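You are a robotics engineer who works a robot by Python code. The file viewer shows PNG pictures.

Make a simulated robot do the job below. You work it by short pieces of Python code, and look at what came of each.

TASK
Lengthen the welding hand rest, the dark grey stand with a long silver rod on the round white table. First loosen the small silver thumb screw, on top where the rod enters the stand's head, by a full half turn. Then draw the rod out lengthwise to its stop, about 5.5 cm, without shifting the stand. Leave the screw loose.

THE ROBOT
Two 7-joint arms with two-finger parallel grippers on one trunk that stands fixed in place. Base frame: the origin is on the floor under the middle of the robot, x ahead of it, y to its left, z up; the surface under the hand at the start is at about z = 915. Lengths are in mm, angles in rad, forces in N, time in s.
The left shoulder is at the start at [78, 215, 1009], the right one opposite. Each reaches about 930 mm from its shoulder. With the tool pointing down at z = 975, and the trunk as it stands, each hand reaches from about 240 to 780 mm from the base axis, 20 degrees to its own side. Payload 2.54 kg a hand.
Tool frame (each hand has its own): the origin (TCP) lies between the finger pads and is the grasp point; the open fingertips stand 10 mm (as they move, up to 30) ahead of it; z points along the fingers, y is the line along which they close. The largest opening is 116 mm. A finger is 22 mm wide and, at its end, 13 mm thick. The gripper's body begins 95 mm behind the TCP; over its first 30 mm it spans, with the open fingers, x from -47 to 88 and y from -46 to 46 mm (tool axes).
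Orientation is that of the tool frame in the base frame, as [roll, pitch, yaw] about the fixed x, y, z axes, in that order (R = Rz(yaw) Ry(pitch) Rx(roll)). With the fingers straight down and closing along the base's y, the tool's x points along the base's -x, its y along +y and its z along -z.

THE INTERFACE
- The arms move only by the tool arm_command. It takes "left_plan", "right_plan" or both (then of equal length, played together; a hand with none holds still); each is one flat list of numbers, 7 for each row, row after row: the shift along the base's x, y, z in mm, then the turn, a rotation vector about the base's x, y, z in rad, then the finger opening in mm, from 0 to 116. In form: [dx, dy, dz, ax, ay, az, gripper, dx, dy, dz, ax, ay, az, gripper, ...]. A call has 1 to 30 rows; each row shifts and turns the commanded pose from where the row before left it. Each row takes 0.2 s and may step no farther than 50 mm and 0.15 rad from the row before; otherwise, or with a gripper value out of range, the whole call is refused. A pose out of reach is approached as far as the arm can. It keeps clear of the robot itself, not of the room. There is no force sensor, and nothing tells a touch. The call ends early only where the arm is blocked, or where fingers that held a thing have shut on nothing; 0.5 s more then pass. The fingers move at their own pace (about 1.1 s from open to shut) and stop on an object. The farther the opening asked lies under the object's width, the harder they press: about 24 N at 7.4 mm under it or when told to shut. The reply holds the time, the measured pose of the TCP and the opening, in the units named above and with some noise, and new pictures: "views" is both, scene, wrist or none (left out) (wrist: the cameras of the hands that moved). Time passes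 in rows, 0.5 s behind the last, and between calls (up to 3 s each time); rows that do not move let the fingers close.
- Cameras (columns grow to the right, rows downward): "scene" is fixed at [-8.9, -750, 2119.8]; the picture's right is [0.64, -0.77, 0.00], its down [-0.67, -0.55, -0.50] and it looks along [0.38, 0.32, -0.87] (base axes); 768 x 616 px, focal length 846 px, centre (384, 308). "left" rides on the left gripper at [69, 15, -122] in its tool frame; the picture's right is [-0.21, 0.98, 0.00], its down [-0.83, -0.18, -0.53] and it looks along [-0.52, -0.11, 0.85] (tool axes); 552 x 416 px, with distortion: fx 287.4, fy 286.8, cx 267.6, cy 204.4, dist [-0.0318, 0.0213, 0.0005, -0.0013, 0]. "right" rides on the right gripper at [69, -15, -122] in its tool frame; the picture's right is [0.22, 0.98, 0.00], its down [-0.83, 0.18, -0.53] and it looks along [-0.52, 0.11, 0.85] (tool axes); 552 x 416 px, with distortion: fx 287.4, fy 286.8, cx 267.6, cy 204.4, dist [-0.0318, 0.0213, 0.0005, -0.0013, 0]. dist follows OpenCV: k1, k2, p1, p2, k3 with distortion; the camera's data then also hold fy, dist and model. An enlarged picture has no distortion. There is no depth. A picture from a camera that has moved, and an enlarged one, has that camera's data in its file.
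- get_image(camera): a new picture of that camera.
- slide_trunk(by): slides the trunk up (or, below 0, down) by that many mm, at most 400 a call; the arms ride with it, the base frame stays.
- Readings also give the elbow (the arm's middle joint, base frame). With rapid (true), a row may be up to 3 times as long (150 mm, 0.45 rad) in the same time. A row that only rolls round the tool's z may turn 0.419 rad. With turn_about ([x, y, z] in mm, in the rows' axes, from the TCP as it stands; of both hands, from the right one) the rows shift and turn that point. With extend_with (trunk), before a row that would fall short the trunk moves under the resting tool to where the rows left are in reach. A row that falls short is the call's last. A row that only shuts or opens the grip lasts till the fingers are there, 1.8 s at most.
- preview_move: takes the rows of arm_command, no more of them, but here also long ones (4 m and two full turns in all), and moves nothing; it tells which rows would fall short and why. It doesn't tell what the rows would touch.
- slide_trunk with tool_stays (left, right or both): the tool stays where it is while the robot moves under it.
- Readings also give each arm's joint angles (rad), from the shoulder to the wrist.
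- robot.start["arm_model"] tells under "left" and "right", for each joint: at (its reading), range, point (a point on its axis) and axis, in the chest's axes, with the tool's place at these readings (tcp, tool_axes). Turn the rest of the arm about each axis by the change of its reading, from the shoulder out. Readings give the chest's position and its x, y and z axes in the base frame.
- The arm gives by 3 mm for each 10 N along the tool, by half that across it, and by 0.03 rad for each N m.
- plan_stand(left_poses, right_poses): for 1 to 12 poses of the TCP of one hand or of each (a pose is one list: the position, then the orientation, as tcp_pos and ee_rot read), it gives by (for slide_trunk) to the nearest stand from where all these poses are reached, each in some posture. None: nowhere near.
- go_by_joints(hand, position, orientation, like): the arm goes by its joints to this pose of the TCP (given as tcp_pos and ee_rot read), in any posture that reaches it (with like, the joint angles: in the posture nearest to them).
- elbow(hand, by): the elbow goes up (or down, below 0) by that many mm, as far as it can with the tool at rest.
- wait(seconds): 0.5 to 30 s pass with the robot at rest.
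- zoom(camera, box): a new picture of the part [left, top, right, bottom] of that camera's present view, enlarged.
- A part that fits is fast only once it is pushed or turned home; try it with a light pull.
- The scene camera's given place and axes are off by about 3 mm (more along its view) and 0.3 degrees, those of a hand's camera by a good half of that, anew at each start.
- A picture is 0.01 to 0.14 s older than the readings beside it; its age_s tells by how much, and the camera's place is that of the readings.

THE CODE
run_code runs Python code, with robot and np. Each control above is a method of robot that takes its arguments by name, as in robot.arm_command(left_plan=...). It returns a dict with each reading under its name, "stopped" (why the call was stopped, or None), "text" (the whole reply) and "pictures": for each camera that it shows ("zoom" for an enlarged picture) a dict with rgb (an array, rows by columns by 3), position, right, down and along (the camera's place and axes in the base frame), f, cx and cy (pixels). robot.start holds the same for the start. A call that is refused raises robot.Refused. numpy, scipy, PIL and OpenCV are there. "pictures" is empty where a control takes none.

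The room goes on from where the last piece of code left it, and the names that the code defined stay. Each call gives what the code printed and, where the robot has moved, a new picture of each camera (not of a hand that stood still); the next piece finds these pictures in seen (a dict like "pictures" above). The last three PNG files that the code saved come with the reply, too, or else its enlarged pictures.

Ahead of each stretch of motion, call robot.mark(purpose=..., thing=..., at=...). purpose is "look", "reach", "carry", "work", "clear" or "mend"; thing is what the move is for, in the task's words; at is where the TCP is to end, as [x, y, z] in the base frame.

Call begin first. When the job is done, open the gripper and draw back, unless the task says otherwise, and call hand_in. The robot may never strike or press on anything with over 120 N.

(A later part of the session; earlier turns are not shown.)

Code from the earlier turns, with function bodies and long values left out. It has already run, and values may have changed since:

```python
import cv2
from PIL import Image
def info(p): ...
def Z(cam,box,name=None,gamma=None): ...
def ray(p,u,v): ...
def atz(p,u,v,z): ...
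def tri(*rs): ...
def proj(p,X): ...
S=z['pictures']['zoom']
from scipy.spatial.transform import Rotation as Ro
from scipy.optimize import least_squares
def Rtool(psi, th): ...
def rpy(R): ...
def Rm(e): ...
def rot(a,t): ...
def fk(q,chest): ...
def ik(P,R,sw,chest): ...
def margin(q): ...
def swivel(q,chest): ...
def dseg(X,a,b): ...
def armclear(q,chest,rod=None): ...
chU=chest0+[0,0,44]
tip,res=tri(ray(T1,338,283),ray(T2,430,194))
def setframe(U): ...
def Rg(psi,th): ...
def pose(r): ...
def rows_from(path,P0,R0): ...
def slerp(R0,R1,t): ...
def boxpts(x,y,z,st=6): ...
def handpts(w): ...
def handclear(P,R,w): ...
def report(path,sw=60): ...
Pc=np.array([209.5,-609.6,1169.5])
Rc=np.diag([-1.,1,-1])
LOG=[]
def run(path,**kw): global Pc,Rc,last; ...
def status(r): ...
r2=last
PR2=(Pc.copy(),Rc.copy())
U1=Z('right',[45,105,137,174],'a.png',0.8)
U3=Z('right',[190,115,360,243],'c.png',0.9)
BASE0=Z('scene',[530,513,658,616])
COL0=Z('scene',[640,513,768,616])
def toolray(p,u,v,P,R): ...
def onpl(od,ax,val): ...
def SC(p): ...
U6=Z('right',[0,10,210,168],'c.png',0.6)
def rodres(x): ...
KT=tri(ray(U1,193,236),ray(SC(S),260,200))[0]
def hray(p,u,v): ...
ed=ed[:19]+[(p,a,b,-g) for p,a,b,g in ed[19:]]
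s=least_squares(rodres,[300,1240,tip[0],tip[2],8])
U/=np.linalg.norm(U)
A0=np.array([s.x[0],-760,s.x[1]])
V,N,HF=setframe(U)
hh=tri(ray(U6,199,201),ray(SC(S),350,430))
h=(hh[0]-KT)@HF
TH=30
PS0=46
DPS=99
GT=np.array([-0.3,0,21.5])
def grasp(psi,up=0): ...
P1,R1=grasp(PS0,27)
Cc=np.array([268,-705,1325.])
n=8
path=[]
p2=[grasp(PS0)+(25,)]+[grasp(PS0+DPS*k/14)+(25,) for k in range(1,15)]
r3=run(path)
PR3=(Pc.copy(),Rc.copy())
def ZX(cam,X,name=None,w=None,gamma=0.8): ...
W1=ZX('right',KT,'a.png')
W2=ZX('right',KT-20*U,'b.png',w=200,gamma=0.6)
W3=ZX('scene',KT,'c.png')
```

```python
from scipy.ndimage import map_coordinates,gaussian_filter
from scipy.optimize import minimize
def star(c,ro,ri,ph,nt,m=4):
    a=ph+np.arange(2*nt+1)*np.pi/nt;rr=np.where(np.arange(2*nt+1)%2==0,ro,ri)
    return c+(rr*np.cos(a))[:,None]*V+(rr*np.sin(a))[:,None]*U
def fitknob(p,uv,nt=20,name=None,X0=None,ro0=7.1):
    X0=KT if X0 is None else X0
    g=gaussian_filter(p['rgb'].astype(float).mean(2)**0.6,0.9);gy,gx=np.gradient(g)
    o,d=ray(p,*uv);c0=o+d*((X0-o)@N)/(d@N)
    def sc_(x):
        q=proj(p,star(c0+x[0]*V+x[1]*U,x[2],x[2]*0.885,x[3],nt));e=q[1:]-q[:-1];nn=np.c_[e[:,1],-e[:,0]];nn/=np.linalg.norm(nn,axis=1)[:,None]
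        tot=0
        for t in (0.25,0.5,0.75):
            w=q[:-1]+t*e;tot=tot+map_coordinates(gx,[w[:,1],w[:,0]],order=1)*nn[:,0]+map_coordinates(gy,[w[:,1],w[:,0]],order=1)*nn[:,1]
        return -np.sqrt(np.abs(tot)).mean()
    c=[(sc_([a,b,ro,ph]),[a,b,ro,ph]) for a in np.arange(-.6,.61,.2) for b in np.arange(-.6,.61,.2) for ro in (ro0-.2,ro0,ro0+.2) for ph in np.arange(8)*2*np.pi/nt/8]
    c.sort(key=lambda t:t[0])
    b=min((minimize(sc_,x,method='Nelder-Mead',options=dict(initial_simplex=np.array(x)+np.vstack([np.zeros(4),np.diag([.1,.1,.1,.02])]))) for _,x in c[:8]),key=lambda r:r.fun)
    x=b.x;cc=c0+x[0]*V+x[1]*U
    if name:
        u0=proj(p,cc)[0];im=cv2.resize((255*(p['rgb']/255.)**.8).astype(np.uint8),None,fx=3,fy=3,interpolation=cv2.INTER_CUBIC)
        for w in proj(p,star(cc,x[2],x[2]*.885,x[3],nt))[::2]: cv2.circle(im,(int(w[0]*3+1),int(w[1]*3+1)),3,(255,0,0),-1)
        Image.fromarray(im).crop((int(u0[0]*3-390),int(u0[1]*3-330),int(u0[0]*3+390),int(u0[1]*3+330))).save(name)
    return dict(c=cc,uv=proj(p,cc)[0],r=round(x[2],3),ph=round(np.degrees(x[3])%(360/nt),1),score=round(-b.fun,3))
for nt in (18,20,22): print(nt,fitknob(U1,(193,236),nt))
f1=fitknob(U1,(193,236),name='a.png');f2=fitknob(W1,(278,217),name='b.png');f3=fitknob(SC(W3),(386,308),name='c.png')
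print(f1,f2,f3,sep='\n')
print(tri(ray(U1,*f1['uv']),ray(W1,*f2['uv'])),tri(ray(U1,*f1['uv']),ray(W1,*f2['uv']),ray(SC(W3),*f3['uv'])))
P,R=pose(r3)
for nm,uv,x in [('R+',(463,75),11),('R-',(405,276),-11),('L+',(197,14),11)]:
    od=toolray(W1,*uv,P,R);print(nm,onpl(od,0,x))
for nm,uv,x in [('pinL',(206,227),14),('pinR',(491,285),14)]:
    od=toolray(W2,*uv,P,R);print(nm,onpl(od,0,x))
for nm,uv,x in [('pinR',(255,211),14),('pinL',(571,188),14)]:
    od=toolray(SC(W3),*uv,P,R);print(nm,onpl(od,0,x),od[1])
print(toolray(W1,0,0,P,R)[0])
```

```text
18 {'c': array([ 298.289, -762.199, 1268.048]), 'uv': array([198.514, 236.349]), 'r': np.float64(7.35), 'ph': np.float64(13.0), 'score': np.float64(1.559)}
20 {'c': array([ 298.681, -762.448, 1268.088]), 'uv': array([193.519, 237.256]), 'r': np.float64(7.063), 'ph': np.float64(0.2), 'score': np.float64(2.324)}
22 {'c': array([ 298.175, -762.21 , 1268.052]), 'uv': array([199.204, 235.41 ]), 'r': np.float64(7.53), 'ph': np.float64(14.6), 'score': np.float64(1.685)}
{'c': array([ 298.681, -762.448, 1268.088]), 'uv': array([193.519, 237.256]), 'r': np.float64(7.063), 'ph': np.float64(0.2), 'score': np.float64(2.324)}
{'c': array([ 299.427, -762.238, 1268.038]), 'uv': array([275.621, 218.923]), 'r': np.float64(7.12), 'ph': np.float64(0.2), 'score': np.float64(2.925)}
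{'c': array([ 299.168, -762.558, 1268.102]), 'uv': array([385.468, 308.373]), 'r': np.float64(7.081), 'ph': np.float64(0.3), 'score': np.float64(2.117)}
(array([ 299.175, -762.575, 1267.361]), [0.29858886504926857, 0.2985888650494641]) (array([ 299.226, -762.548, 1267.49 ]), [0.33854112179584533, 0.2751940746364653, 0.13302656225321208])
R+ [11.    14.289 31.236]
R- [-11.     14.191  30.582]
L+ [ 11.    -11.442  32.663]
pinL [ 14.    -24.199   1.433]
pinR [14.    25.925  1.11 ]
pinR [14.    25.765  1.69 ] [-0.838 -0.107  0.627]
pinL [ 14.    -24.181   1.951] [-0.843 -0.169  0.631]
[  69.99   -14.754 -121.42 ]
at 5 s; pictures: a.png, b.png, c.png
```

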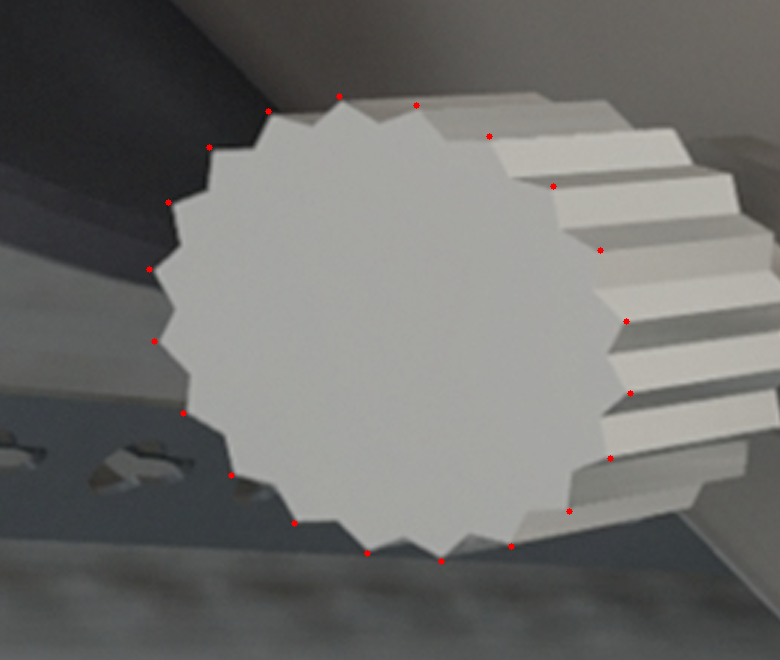

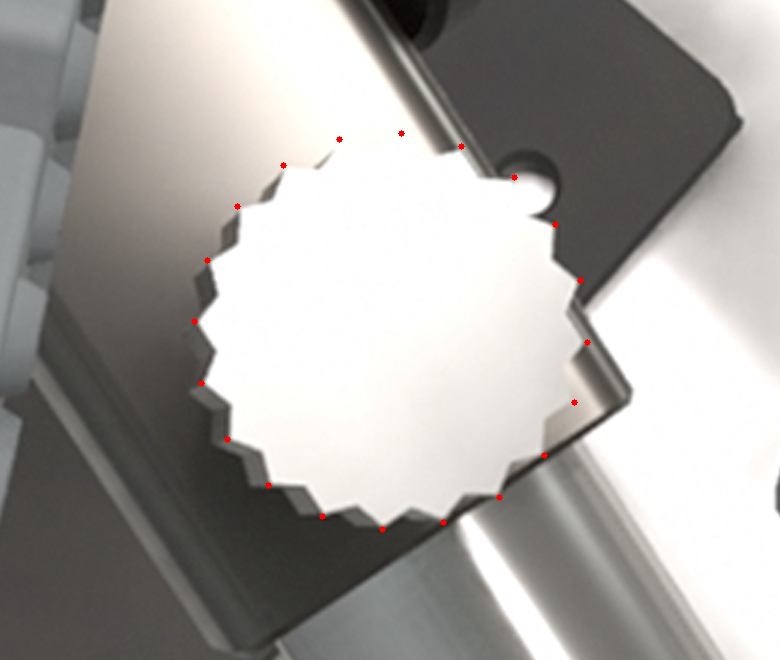

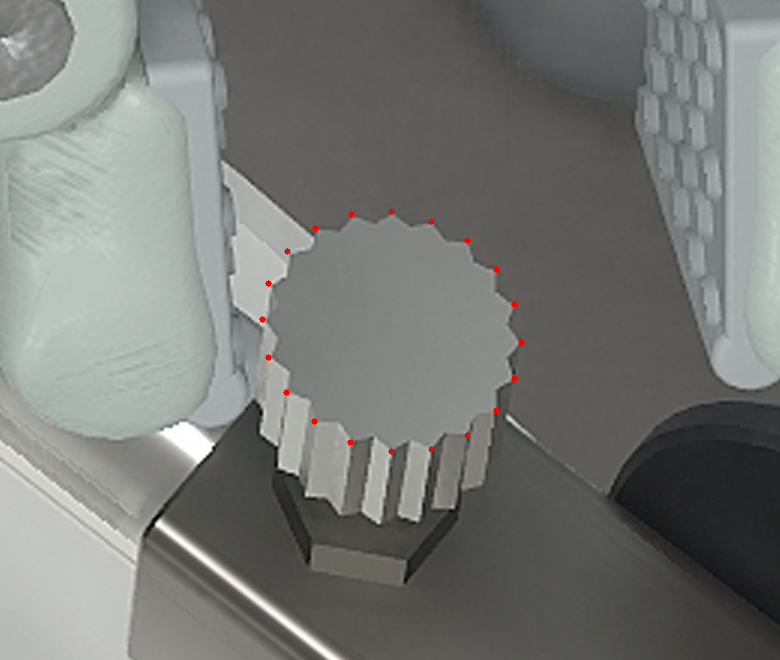

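```python
KT=np.array([299.2,-762.55,1267.5]);K=KT-5*N
top=onpl(hray(U1,265,277),2,0);o,d=hray(U1,324,269);t=((top-o)[:2]@d[:2])/(d[:2]@d[:2]);print('knob bottom',top,o+t*d)
for uv in [(256,96),(290,135),(315,180),(335,225),(249,104),(283,143),(308,188),(328,232)]:
    print(uv,onpl(hray(W2,*uv),2,-8),onpl(hray(W2,*uv),2,-20))
for xx in (-11.5,-10.5):
    print(np.array([onpl(hray(U6,*uv),0,xx)[1:] for uv in [(300,286),(250,276),(200,246),(150,204),(105,155)]]).T)
    print(np.array([onpl(hray(SC(S),*uv),0,xx)[1:] for uv in [(262,339),(300,339),(350,362),(400,400),(440,446)]]).T)
```

```text
knob bottom [-2.515  6.261  0.   ] [ -2.403   6.471 -11.093]
(256, 96) [-12.064 -46.788  -8.   ] [-13.976 -49.431 -20.   ]
(290, 135) [-13.976 -34.639  -8.   ] [-16.006 -36.531 -20.   ]
(315, 180) [-13.232 -22.27   -8.   ] [-15.216 -23.399 -20.   ]
(335, 225) [-11.427 -10.412  -8.   ] [-13.3   -10.809 -20.   ]
(249, 104) [ -9.571 -46.069  -8.   ] [-11.329 -48.667 -20.   ]
(283, 143) [-11.464 -33.921  -8.   ] [-13.339 -35.769 -20.   ]
(308, 188) [-10.705 -21.553  -8.   ] [-12.533 -22.637 -20.   ]
(328, 232) [-9.021 -9.902 -8.   ] [-10.745 -10.268 -20.   ]
[[ -9.804 -12.218 -19.811 -29.988 -41.934]
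 [-44.447 -22.068 -12.022  -7.704  -8.242]]
[[-10.651 -17.444 -26.891 -36.703 -45.108]
 [-21.391  -9.609  -3.43   -3.111  -8.84 ]]
[[-10.643 -13.092 -20.794 -31.118 -43.235]
 [-47.513 -24.813 -14.623 -10.242 -10.788]]
[[-10.131 -16.947 -26.425 -36.269 -44.703]
 [-24.231 -12.41   -6.211  -5.891 -11.639]]
at 5 s; pictures: none, as the robot has not moved
```

```python
prof=np.array([(-9.5,-35),(-11,-22),(-14,-16),(-17.4,-11),(-22,-7.5),(-27,-5),(-33,-4.3),(-38,-5),(-45,-9)])
tt=np.linspace(0,len(prof)-1,60);pr=np.c_[np.interp(tt,range(len(prof)),prof[:,0]),np.interp(tt,range(len(prof)),prof[:,1])]
PL=np.array([[x,a,b] for x in (-14,-12.7,-11.5,11.5,12.7,14) for a,b in pr])@HF.T+KT
def plateclear(P,R,w):
    X=(PL-P)@R;X[:,1]=abs(X[:,1]);lo=np.array([-11,w/2,-10]);hi=np.array([11,w/2+13,30.5])
    d=np.maximum(lo-X,X-hi);return float(np.min(np.where(d.max(1)>0,np.linalg.norm(np.maximum(d,0),axis=1),d.max(1))))
for GT in (np.array([-0.3,0,21.5]),np.array([-1.5,0,22.5]),np.array([-2.5,0,23])):
    dep=(30.5-GT[2])/np.cos(np.radians(TH));print('GT',GT,'depth %.1f'%dep,'x at tip %.1f'%(GT[0]-dep*np.sin(np.radians(TH))))
    for w in (13,20,25): print(w,['%d:%.1f'%(ps,plateclear(*grasp(ps),w)) for ps in (42,46,60,90,120,130,135,140,145,150)])
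for ps in (40,42,44,46):
    P,R=grasp(ps);print(ps,np.linalg.norm(P-235*R[:,2]-chU-[30,-215,0]),ik(P,R,np.radians(80),chU)[1])
```

```text
GT [-0.3  0.  21.5] depth 10.4 x at tip -5.5
13 ['42:2.4', '46:2.9', '60:4.4', '90:8.9', '120:4.4', '130:3.4', '135:2.8', '140:2.1', '145:1.6', '150:1.0']
20 ['42:0.8', '46:1.4', '60:3.5', '90:8.9', '120:3.5', '130:2.0', '135:1.3', '140:0.4', '145:-0.3', '150:-1.0']
25 ['42:-0.0', '46:0.5', '60:3.5', '90:8.9', '120:3.5', '130:1.4', '135:0.4', '140:-0.4', '145:-1.1', '150:-1.9']
GT [-1.5  0.  22.5] depth 9.2 x at tip -6.1
13 ['42:3.3', '46:3.8', '60:5.4', '90:9.8', '120:5.4', '130:4.3', '135:3.7', '140:3.0', '145:2.3', '150:1.6']
20 ['42:1.7', '46:2.4', '60:4.5', '90:9.8', '120:4.5', '130:3.0', '135:2.2', '140:1.3', '145:0.4', '150:-0.4']
25 ['42:0.8', '46:1.5', '60:4.5', '90:9.8', '120:4.5', '130:2.4', '135:1.3', '140:0.3', '145:-0.3', '150:-1.2']
GT [-2.5  0.  23. ] depth 8.7 x at tip -6.8
13 ['42:3.7', '46:4.3', '60:5.9', '90:10.1', '120:5.9', '130:4.8', '135:4.1', '140:3.4', '145:2.7', '150:1.9']
20 ['42:2.2', '46:2.8', '60:5.0', '90:10.1', '120:5.0', '130:3.4', '135:2.7', '140:1.8', '145:0.9', '150:0.1']
25 ['42:1.2', '46:2.0', '60:5.0', '90:10.1', '120:5.0', '130:2.9', '135:1.8', '140:0.8', '145:-0.1', '150:-0.8']
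40 687.8392847746263 [2.392 0.548 1.114 0.312 0.642 1.861 1.153]
42 683.9951918474759 [2.372 0.506 1.124 0.404 0.641 1.81  1.093]
44 680.1697302116938 [2.359 0.473 1.129 0.473 0.644 1.769 1.041]
46 676.3679161290994 [2.348 0.446 1.133 0.53  0.649 1.733 0.992]
at 5 s; pictures: none, as the robot has not moved
```

```python
GT=np.array([-2.0,0,22.7]);BIAS=np.array([0,0.6,-0.3])
def cg(psi,up=0):
    P,R=grasp(psi,up);return P+BIAS,R
P1,R1=cg(PS0)
path=[(Pc+(P1-Pc)*t,R1,21) for t in (0.2,0.5,0.75,0.92,1)]
r4=run(path)
W4=ZX('right',KT,'a.png');W5=ZX('scene',KT,'b.png')
def knobnow(r,Wr,Ws=None,names=(None,None)):
    P,R=pose(r)
    f=fitknob(Wr,proj(Wr,KT)[0],name=names[0]);print('hand: off',(f['c']-KT)@HF,'uv',f['uv'],'r',f['r'],'ph',f['ph'],'score',f['score'],'in tool',R.T@(f['c']-P),'cam',R.T@(Wr['position']-P),'dir',(f['uv']-[Wr['cx'],Wr['cy']])/Wr['f']*1000)
    if Ws is not None:
        f=fitknob(SC(Ws),proj(SC(Ws),KT)[0],name=names[1]);print('scene: off',(f['c']-KT)@HF,'r',f['r'],'ph',f['ph'],'score',f['score'])
knobnow(r4,W4,W5)
```

```text
t 6.6 stopped None P [ 304.9 -753.1 1284.9] err [-1.815 -1.189 -1.327] fkerr [-0.819 -0.765  0.193] rot err [ 0.002 -0.     0.003] w 20.4
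  q [2.328 0.442 1.093 0.555 0.696 1.731 0.97 ] sw 83 clear 38 chest [  48.     0.5 1054.3]
hand: off [-0.847  1.271  0.   ] uv [291.214 217.213] r 7.083 ph 0.3 score 3.418 in tool [-2.697  0.517 20.277] cam [  68.379  -14.001 -121.693] dir [ -6.967 -89.105]
scene: off [0.179 0.002 0.   ] r 7.098 ph 0.3 score 2.015
at 7 s; pictures: scene, right, a.png, b.png
```

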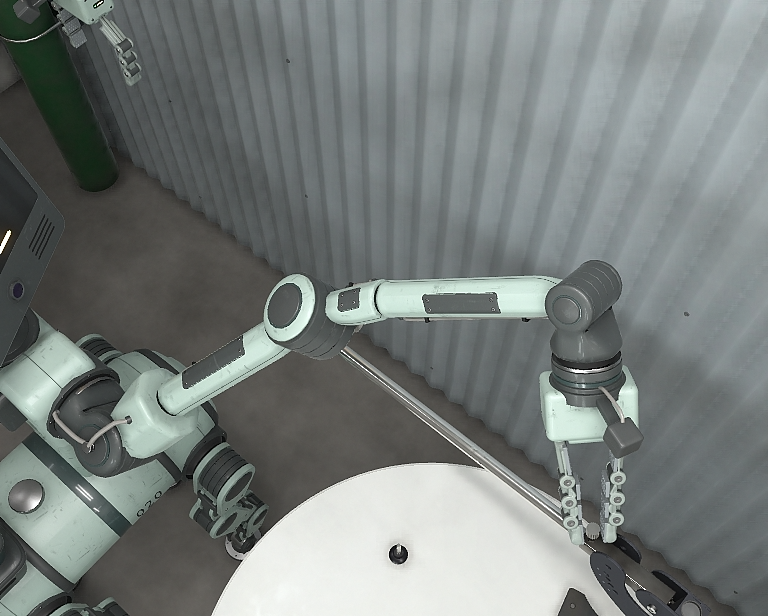

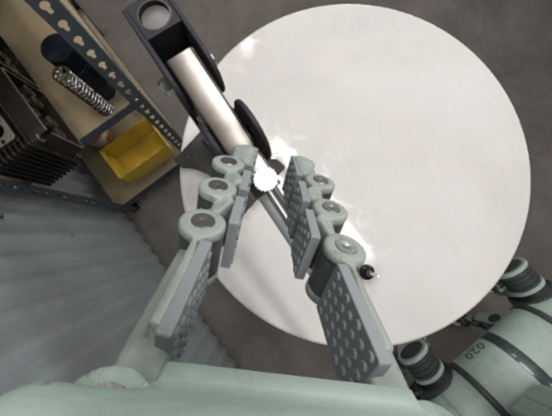

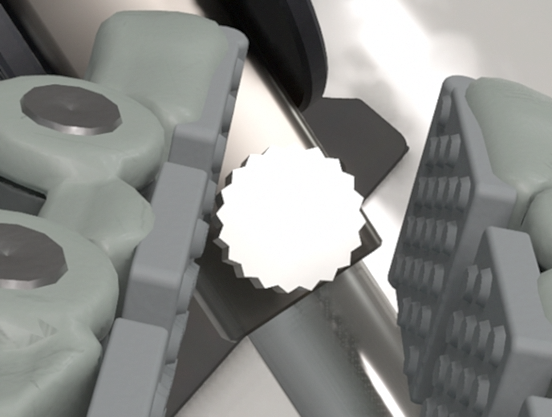

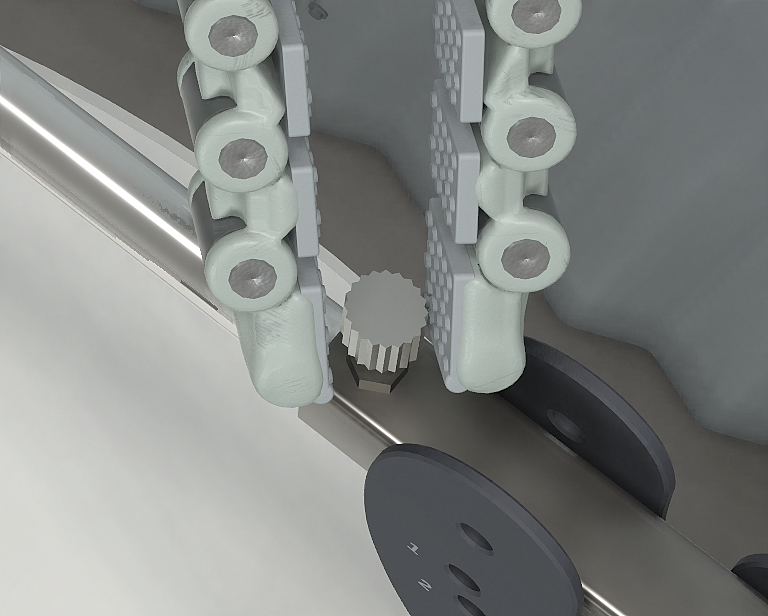

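```python
def pinfit(p,uv,rad):
    g=gaussian_filter(p['rgb'].astype(float),(1,1,0));gg=(g[...,1]-g[...,0])/(g.sum(2)+1)
    yy,xx=np.mgrid[:g.shape[0],:g.shape[1]];m=((xx-uv[0])**2+(yy-uv[1])**2<rad**2)&(gg<0.012)
    from scipy.ndimage import label,binary_opening,binary_fill_holes
    m=binary_opening(binary_fill_holes(m),iterations=3);l,_=label(m);m=l==l[int(uv[1]),int(uv[0])]
    return np.array([xx[m].mean(),yy[m].mean()]),m.sum()
P,R=Pc,Rc
a=pinfit(W5,(252,279),32);b=pinfit(W5,(526,259),32);print(a,b)
pa=onpl(toolray(SC(W5),*a[0],P,R),0,14);pb=onpl(toolray(SC(W5),*b[0],P,R),0,14);print(pa,pb)
ks=toolray(SC(W5),385.5,308.4,P,R)
W6=ZX('right',KT,'a.png',w=170)
def hcam(p):
    p=dict(p);p.update(position=np.array([69.1,-14.9,-121.4]),right=np.array([0.214,0.977,0.0]),down=np.array([-0.826,0.181,-0.534]),along=np.array([-0.522,0.114,0.845]));return p
for nm,uv,x in [('R+',(443,77),11),('R-',(389,280),-11),('L+',(247,31),11)]: print(nm,onpl(ray(hcam(W4),*uv),0,x))
kh=ray(hcam(W4),291.2,217.2)
print(tri(kh,ks))
print(proj(hcam(W6),[[14,-23,1.5],[14,23,1.5]]))
```

```text
(array([252.28 , 278.795]), np.int64(1287)) (array([525.416, 259.025]), np.int64(1309))
[14.    23.203  2.616] [ 14.    -21.073   2.659]
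R+ [11.    11.062 28.146]
R- [-11.     11.329  28.074]
L+ [11.    -7.54  29.475]
(array([-4.13 , -0.501, 24.376]), [0.5089130540459901, 0.5089130540459843])
[[151.425 145.897]
 [461.349 208.153]]
at 7 s; pictures: a.png
```

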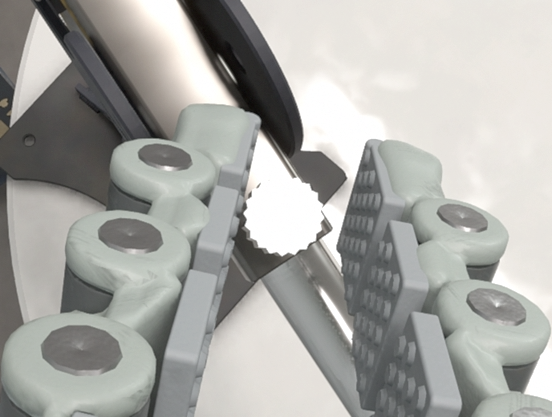

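```python
for p,l in [(U3,[((355,138),11),((322,245),-11),((182,99),11),((454,213),14),((85,139),14)]),(W1,[((463,75),11),((405,276),-11),((197,14),11)]),(W2,[((491,285),14),((206,227),14)]),(W4,[((443,77),11),((389,280),-11),((247,31),11)]),(W6,[((462,216),14),((165,155),14),((500,303),14),((132,233),14),((81,349),14)])]:
    print([onpl(ray(hcam(p),*uv),0,x)[1:] for uv,x in l])
for p,r_,pr_ in ((U3,r2,PR2),(W1,r3,PR3),(W4,r4,(Pc,Rc))):
    M=np.stack([p['right'],p['down'],p['along']],1);M0=np.stack([hcam(p)[k] for k in ('right','down','along')],1)
    print(Ro.from_matrix(pose(r_)[1].T@M@M0.T).as_rotvec(),pr_[1].T@(p['position']-pr_[0]))
for zz in (19,20,21,22,23): print(onpl(kh,2,zz),onpl(ks,2,zz+2))
```

```text
[array([16.153, 28.566]), array([16.039, 28.95 ]), array([-14.341,  30.003]), array([27.509, -0.447]), array([-26.678,  -0.398])]
[array([13.591, 28.489]), array([13.612, 28.537]), array([-11.692,  29.938])]
[array([25.001, -1.187]), array([-24.224,  -0.786])]
[array([11.062, 28.146]), array([11.329, 28.074]), array([-7.54 , 29.475])]
[array([22.614, -1.333]), array([-20.856,  -0.79 ]), array([ 23.792, -24.347]), array([-22.089, -24.286]), array([-23.526, -48.4  ])]
[ 0.001  0.    -0.   ] [  70.261  -15.796 -120.516]
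[ 0.     0.001 -0.001] [  69.964  -16.451 -121.271]
[ 0.001  0.002 -0.002] [  69.5    -13.684 -119.238]
[-1.665 -0.577 19.   ] [ 0.545 -0.268 21.   ]
[-2.169 -0.475 20.   ] [-0.736 -0.464 22.   ]
[-2.673 -0.373 21.   ] [-2.018 -0.661 23.   ]
[-3.177 -0.271 22.   ] [-3.299 -0.858 24.   ]
[-3.681 -0.169 23.   ] [-4.581 -1.055 25.   ]
at 7 s; pictures: none, as the robot has not moved
```

```python
def crop(p,box,k=3,g=0.6):
    im=(255*(p['rgb']/255.)**g).astype(np.uint8)[box[1]:box[3],box[0]:box[2]];return cv2.resize(im,None,fx=k,fy=k,interpolation=cv2.INTER_CUBIC)
W5b=ZX('scene',KT);W4b=ZX('right',KT,'c.png')
im=crop(W5b,(220,220,620,460))
for w in proj(SC(W5b),PL[::3]): cv2.circle(im,(int((w[0]-220)*3),int((w[1]-220)*3)),2,(255,0,0),-1)
Image.fromarray(im).save('a.png')
Image.fromarray(crop(W3,(220,150,660,400))).save('b.png')
print(np.abs(W4b['rgb'].astype(float)-W4['rgb']).mean())
print((np.array([[11,-10,30],[11,-21,28],[-11,-21,28],[0,-22,28]])@Rc.T+Pc-KT)@HF)
```

```text
6.336577115119499
[[ -3.211 -17.028  -0.006]
 [  5.396 -23.95    1.726]
 [ 18.631 -10.244  -9.274]
 [ 12.733 -17.792  -3.774]]
at 7 s; pictures: c.png, a.png, b.png
```

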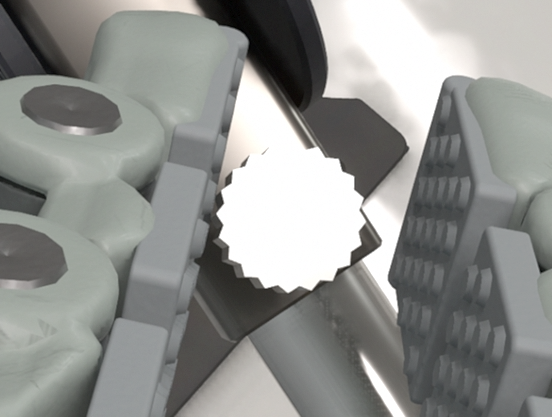

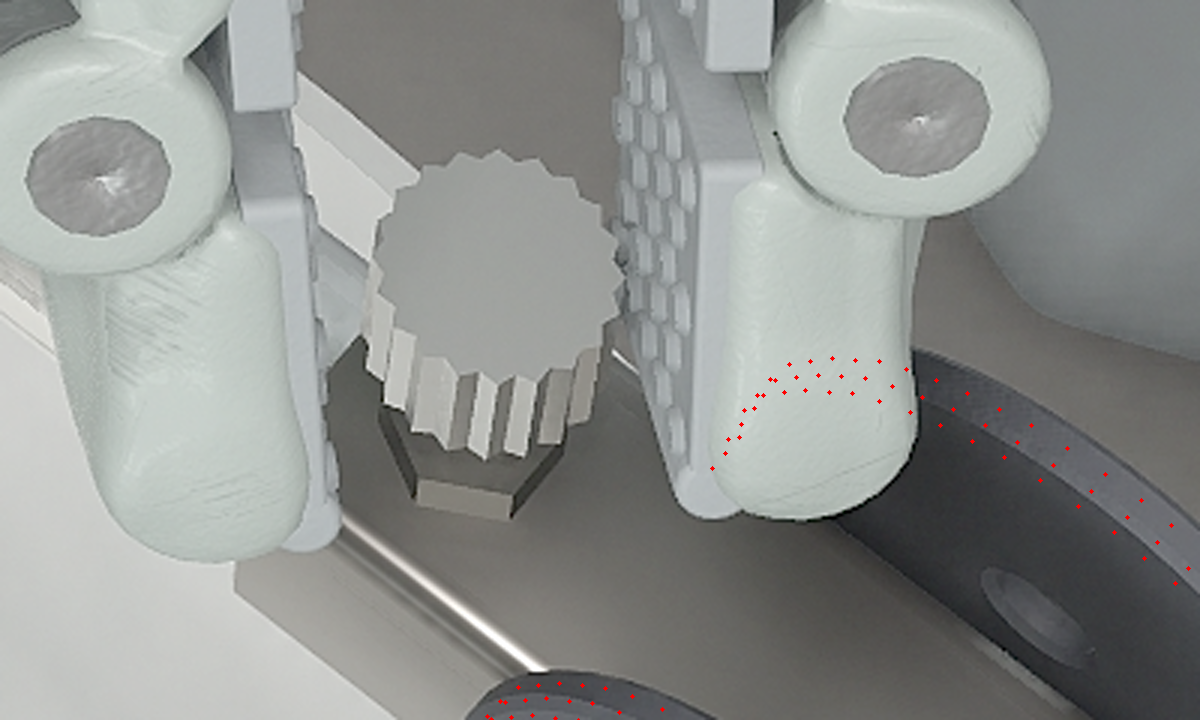

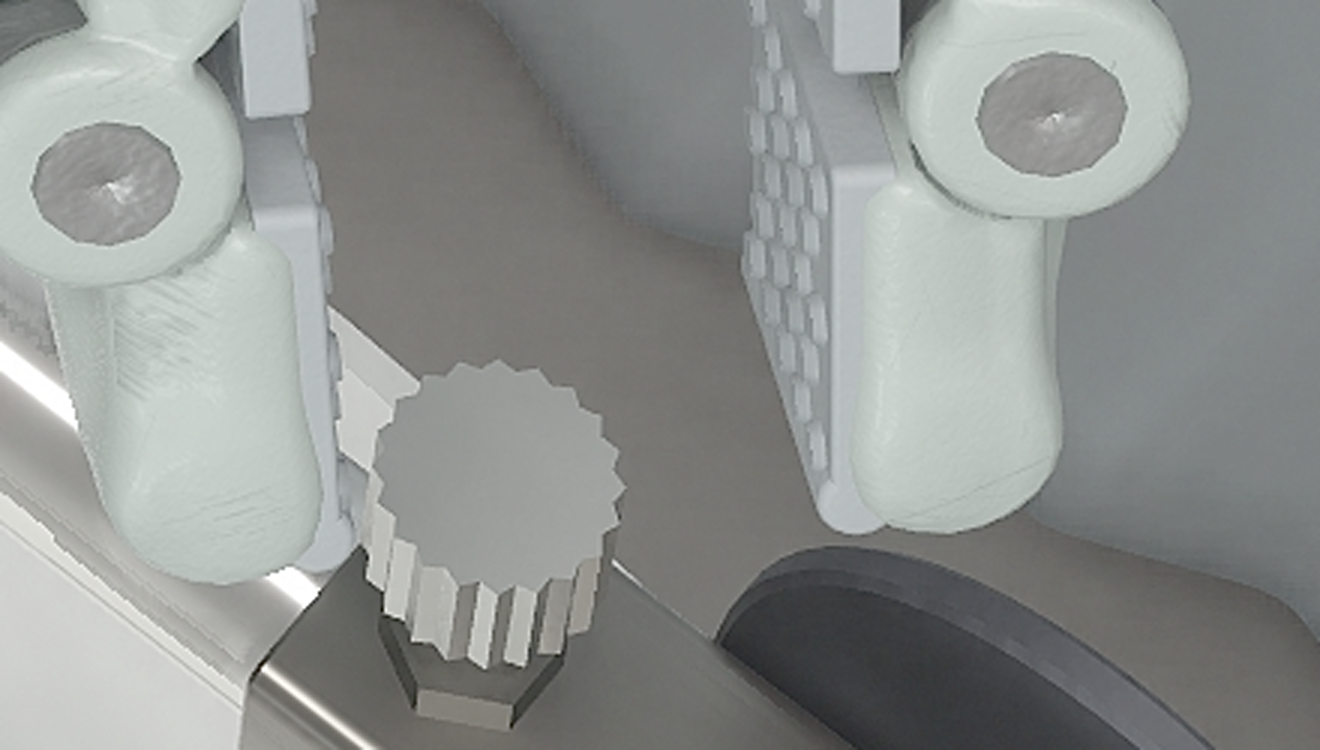

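```python
robot.mark(purpose='work',thing='thumb screw',at=list(map(float,cg(PS0+97)[0])))
P1=Pc+Rc@np.array([0,-0.7,0])
r5=run([(P1,Rc,5),(P1,Rc,5),(P1,Rc,5)])
W7=ZX('right',KT,'a.png');W8=ZX('scene',KT,'b.png')
knobnow(r5,W7,W8)
```

```text
t 8.0 stopped None P [ 306.4 -753.3 1286.1] err [-0.779 -0.872 -0.217] fkerr [-0.969 -1.107  1.488] rot err [0.004 0.001 0.002] w 13.5
  q [2.334 0.45  1.091 0.536 0.696 1.738 0.976] sw 83 clear 38 chest [  48.1    0.5 1054.3]
hand: off [ 0.542  0.783 -0.   ] uv [278.019 224.559] r 7.094 ph 0.3 score 2.906 in tool [-3.086  0.429 21.398] cam [  68.414  -14.977 -121.755] dir [ -0.803 -88.38 ]
scene: off [ 0.258 -0.018  0.   ] r 7.047 ph 18.0 score 1.667
at 8 s; pictures: scene, right, a.png, b.png
```

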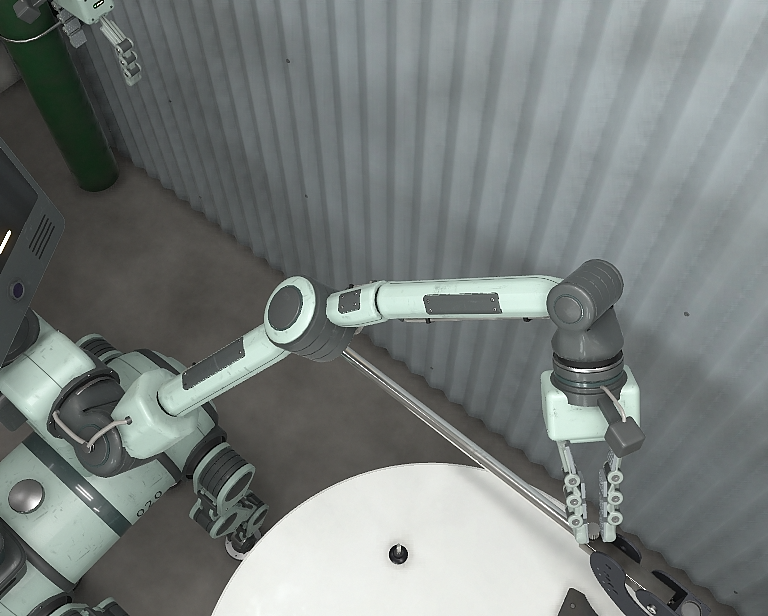

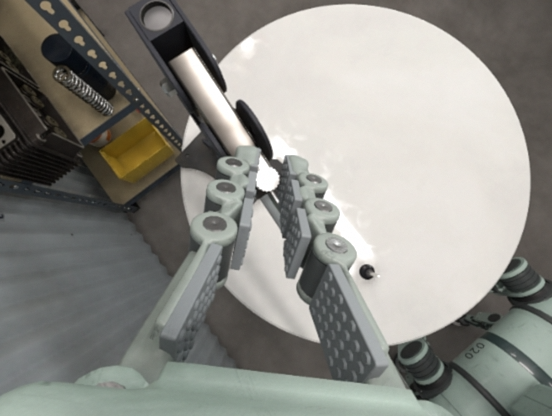

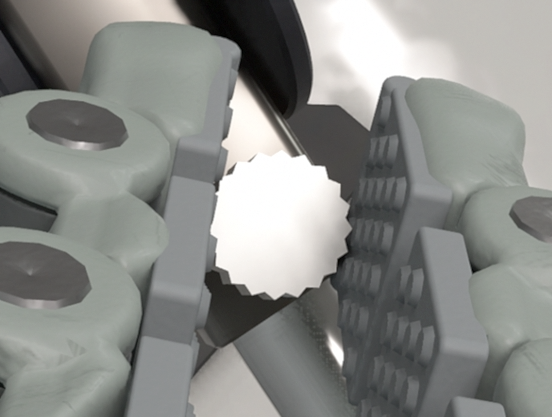

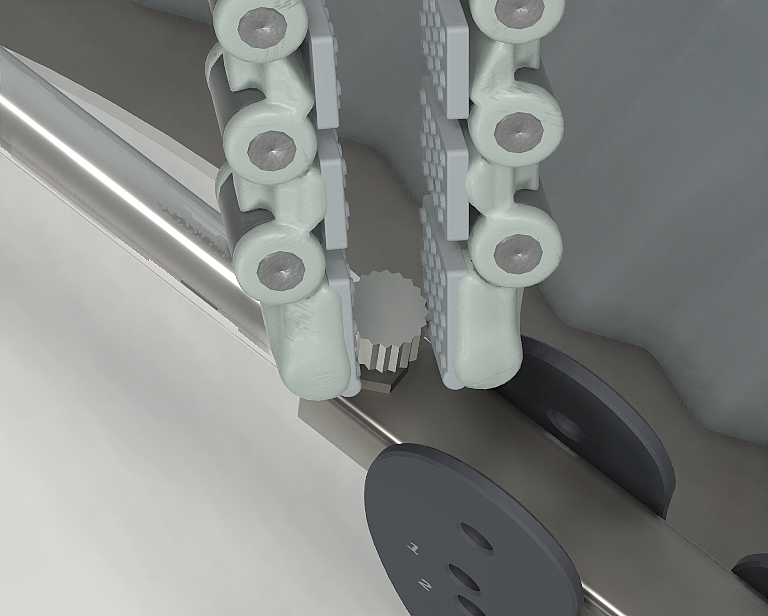

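```python
def turnpath(deg,n,g=5):
    out=[]
    for i in range(1,n+1):
        t=i/n;t=0.6*t+0.4*(3*t*t-2*t**3);Q=rot(N,np.radians(deg*t));out.append((KT+BIAS+Q@(Pc-KT-BIAS),Q@Rc,g))
    return out
BIAS=np.array([0.6,0.8,-0.3])
r6=run(turnpath(27,6))
W9=ZX('right',KT,'a.png');W10=ZX('scene',KT,'b.png')
knobnow(r6,W9,W10)
def shift(p0,p1,box,m=25):
    a=cv2.GaussianBlur(p0['rgb'].astype(np.float32).mean(2),(0,0),1);b=cv2.GaussianBlur(p1['rgb'].astype(np.float32).mean(2),(0,0),1)
    l,t,r,bt=box;L,T=max(l-m,0),max(t-m,0)
    c=cv2.matchTemplate(b[T:bt+m,L:r+m],a[t:bt,l:r],cv2.TM_CCOEFF_NORMED);j,i=np.unravel_index(c.argmax(),c.shape)
    sub=lambda v:0.5*(v[0]-v[2])/(v[0]-2*v[1]+v[2]) if len(v)==3 else 0
    return np.array([L+i-l+sub(c[j,max(i-1,0):i+2]),T+j-t+sub(c[max(j-1,0):j+2,i]),c.max()])
def standcheck():
    b=Z('scene',[530,513,658,616]);c=Z('scene',[640,513,768,616])
    print('px shift (0.23 / 0.17 mm each): base',shift(BASE0,b,(190,430,360,590)),'plate',shift(BASE0,b,(420,330,560,500)),'column',shift(COL0,c,(230,470,440,590)))
standcheck()
```

```text
t 9.7 stopped None P [ 303.4 -750.8 1285.3] err [-0.445 -0.932 -0.588] fkerr [ 0.069 -1.111  0.307] rot err [-0.001 -0.003 -0.005] w 13.5
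  q [2.351 0.232 1.208 0.963 0.714 1.4   0.428] sw 73 clear 73 chest [  47.6   -0.3 1052.2]
hand: off [-0.024  0.256  0.   ] uv [277.559 216.249] r 7.079 ph 0.6 score 2.603 in tool [-2.162  0.68  21.523] cam [  69.484  -14.675 -121.147] dir [ -1.07  -86.177]
scene: off [0.177 0.043 0.   ] r 7.083 ph 0.8 score 1.536
px shift (0.23 / 0.17 mm each): base [-0.033 -0.142  0.999] plate [ 0.08  -0.161  1.   ] column [-0.013 -0.441  0.997]
at 10 s; pictures: scene, right, a.png, b.png
```

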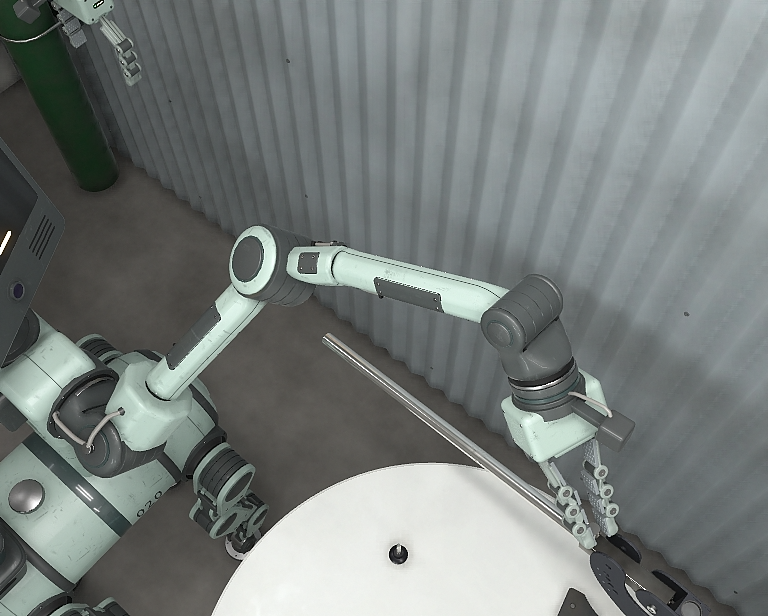

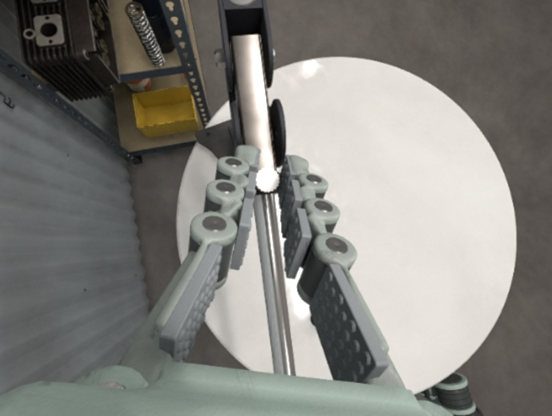

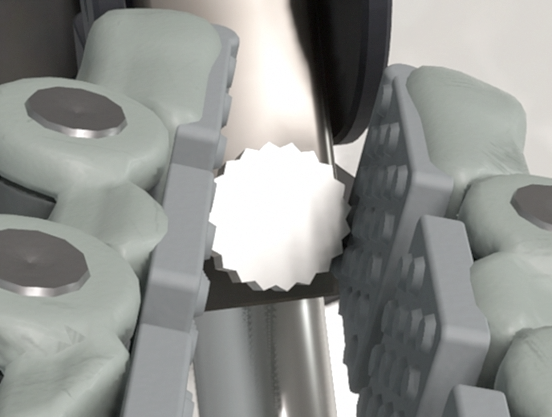

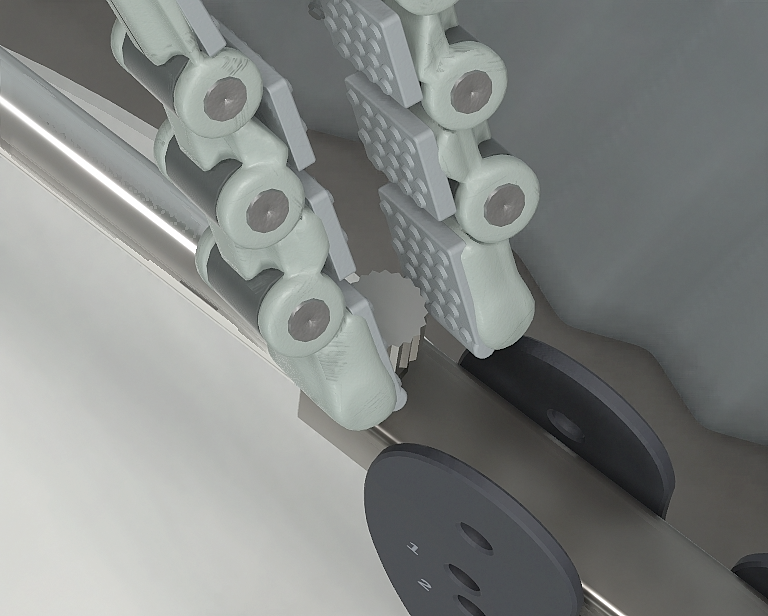

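```python
print(fitknob(W7,proj(W7,KT)[0],name='a.png'));print(fitknob(W9,(279,216),name='b.png'));print(fitknob(SC(W10),(385.5,308.4),name='c.png'))
```

```text
{'c': array([ 299.802, -761.826, 1267.355]), 'uv': array([278.019, 224.559]), 'r': np.float64(7.094), 'ph': np.float64(0.3), 'score': np.float64(2.906)}
{'c': array([ 299.196, -762.297, 1267.453]), 'uv': array([277.559, 216.249]), 'r': np.float64(7.079), 'ph': np.float64(0.6), 'score': np.float64(2.603)}
{'c': array([ 299.38 , -762.522, 1267.492]), 'uv': array([385.196, 308.253]), 'r': np.float64(7.083), 'ph': np.float64(0.8), 'score': np.float64(1.536)}
at 10 s; pictures: a.png, b.png, c.png
```

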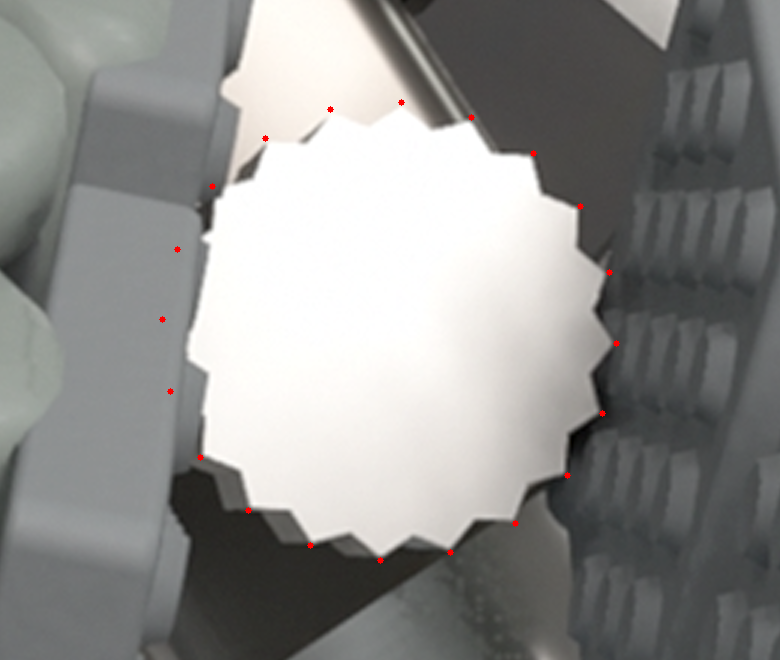

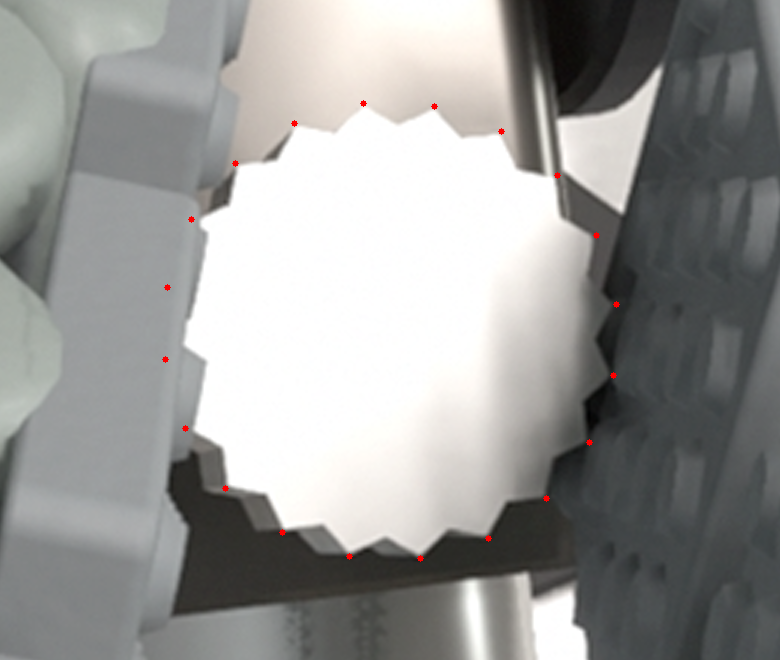

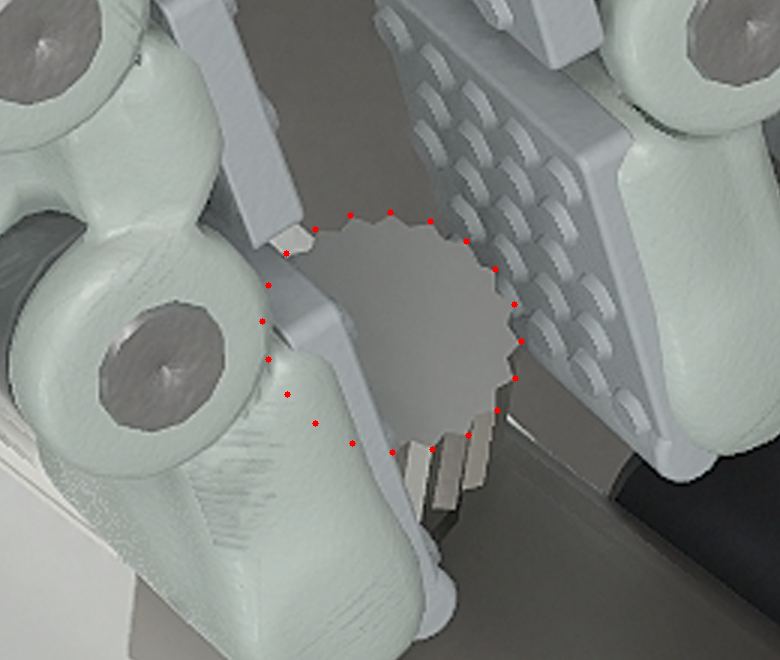

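```python
def rerr(r,Rc):
    q=np.array(r['right_joint angles']);return Ro.from_matrix(fk(q,chU)[1]@Rc.T).as_rotvec()@HF,Ro.from_matrix(pose(r)[1]@Rc.T).as_rotvec()@HF
r7=run([(Pc,Rc,0)]+turnpath(8,3,0))
W11=ZX('right',KT,'a.png');W12=ZX('scene',KT,'b.png')
knobnow(r7,W11,W12);standcheck()
for a,b,c in LOG: print(rerr(c,b))
```

```text
t 10.9 stopped None P [ 301.6 -751.  1286.2] err [-1.062 -1.568  0.375] fkerr [-1.044 -1.584  0.181] rot err [-0.001 -0.004  0.001] w 13.5
  q [2.386 0.195 1.241 1.04  0.731 1.33  0.264] sw 69 clear 88 chest [  47.7   -0.4 1052.3]
hand: off [ 0.097  0.747 -0.   ] uv [277.343 222.887] r 7.107 ph 0.8 score 2.528 in tool [-3.822  0.299 21.504] cam [  68.099  -15.266 -121.424] dir [ -1.195 -85.806]
scene: off [0.222 0.063 0.   ] r 7.05 ph 0.5 score 1.364
px shift (0.23 / 0.17 mm each): base [-0.032 -0.143  0.999] plate [-0.002 -0.066  1.   ] column [-0.081 -0.392  0.997]
(array([0.002, 0.   , 0.003]), array([0.001, 0.002, 0.   ]))
(array([-0.002,  0.002,  0.003]), array([0.   , 0.002, 0.004]))
(array([0.001, 0.001, 0.004]), array([ 0.002, -0.   ,  0.003]))
(array([0.001, 0.001, 0.004]), array([0.004, 0.001, 0.002]))
(array([-0.004, -0.002, -0.003]), array([-0.001, -0.002, -0.006]))
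(array([-0.003, -0.005, -0.002]), array([-0.   , -0.004,  0.   ]))
at 11 s; pictures: scene, right, a.png, b.png
```

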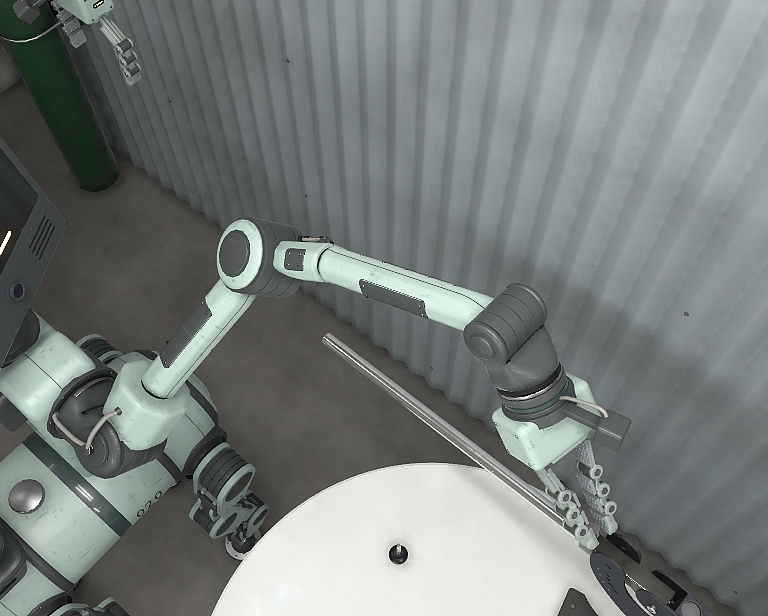

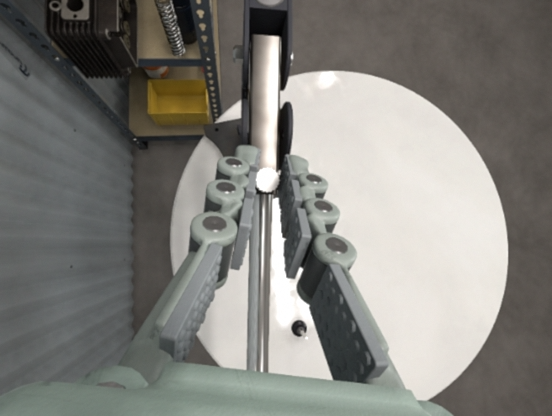

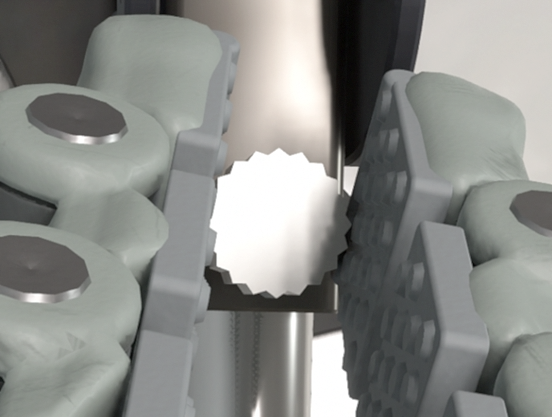

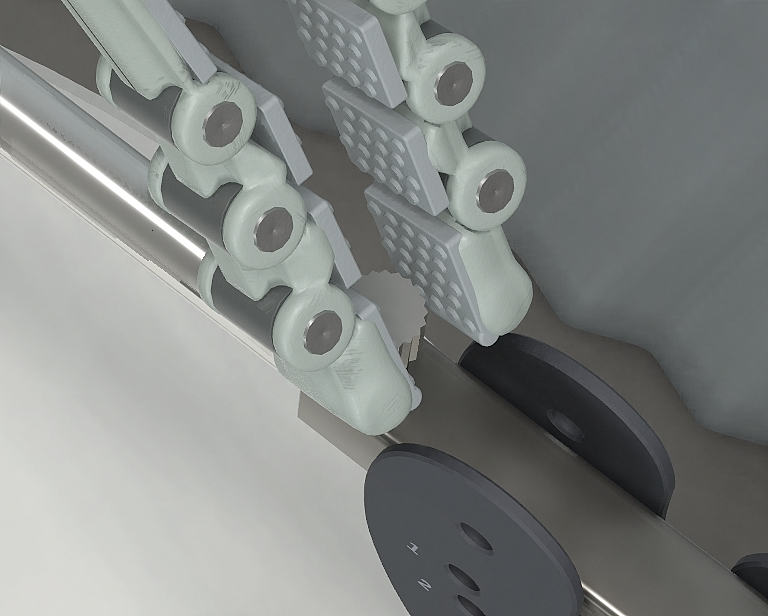

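```python
pth=turnpath(-8,3,0)
robot.mark(purpose='mend',thing='thumb screw',at=list(map(float,pth[-1][0])))
r8=run(pth)
W13=ZX('right',KT,'a.png');W14=ZX('scene',KT,'b.png')
knobnow(r8,W13,W14);standcheck();print(rerr(r8,Rc))
for a,b,c in LOG:
    q=np.array(c['right_joint angles']);ch=np.array([48,0,1053.]);print(q-min(ik(a,b,swivel(q,ch),ch),key=lambda k:np.abs(k-q).sum()))
```

```text
t 11.7 stopped None P [ 301.7 -751.6 1285.7] err [-2.145 -1.732 -0.188] fkerr [-0.685 -0.905  0.411] rot err [-0.001  0.003  0.005] w 13.5
  q [2.349 0.232 1.204 0.965 0.717 1.401 0.417] sw 73 clear 72 chest [  47.6   -0.5 1052.3]
hand: off [0.123 1.332 0.   ] uv [278.403 228.794] r 7.03 ph 0.4 score 2.625 in tool [-4.46  -0.396 20.459] cam [  66.668  -15.758 -121.47 ] dir [ -0.579 -89.407]
scene: off [0.151 0.063 0.   ] r 7.078 ph 0.8 score 1.514
px shift (0.23 / 0.17 mm each): base [-0.036 -0.143  0.999] plate [ 0.032 -0.108  1.   ] column [-0.056 -0.435  0.997]
(array([-0.003,  0.003,  0.003]), array([-0.001,  0.002,  0.005]))
[ 0.001  0.004 -0.001 -0.004  0.002  0.001 -0.003]
[ 0.008  0.013 -0.005 -0.029  0.002  0.009  0.006]
[-0.002 -0.001 -0.     0.008  0.002 -0.005 -0.007]
[ 0.002  0.003 -0.003 -0.003  0.002 -0.001 -0.005]
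[ 0.001  0.003 -0.001 -0.005 -0.    -0.001  0.006]
[ 0.002  0.003 -0.004 -0.002  0.006 -0.002 -0.   ]
[ 0.001  0.002 -0.001 -0.003 -0.001 -0.002 -0.004]
at 12 s; pictures: scene, right, a.png, b.png
```

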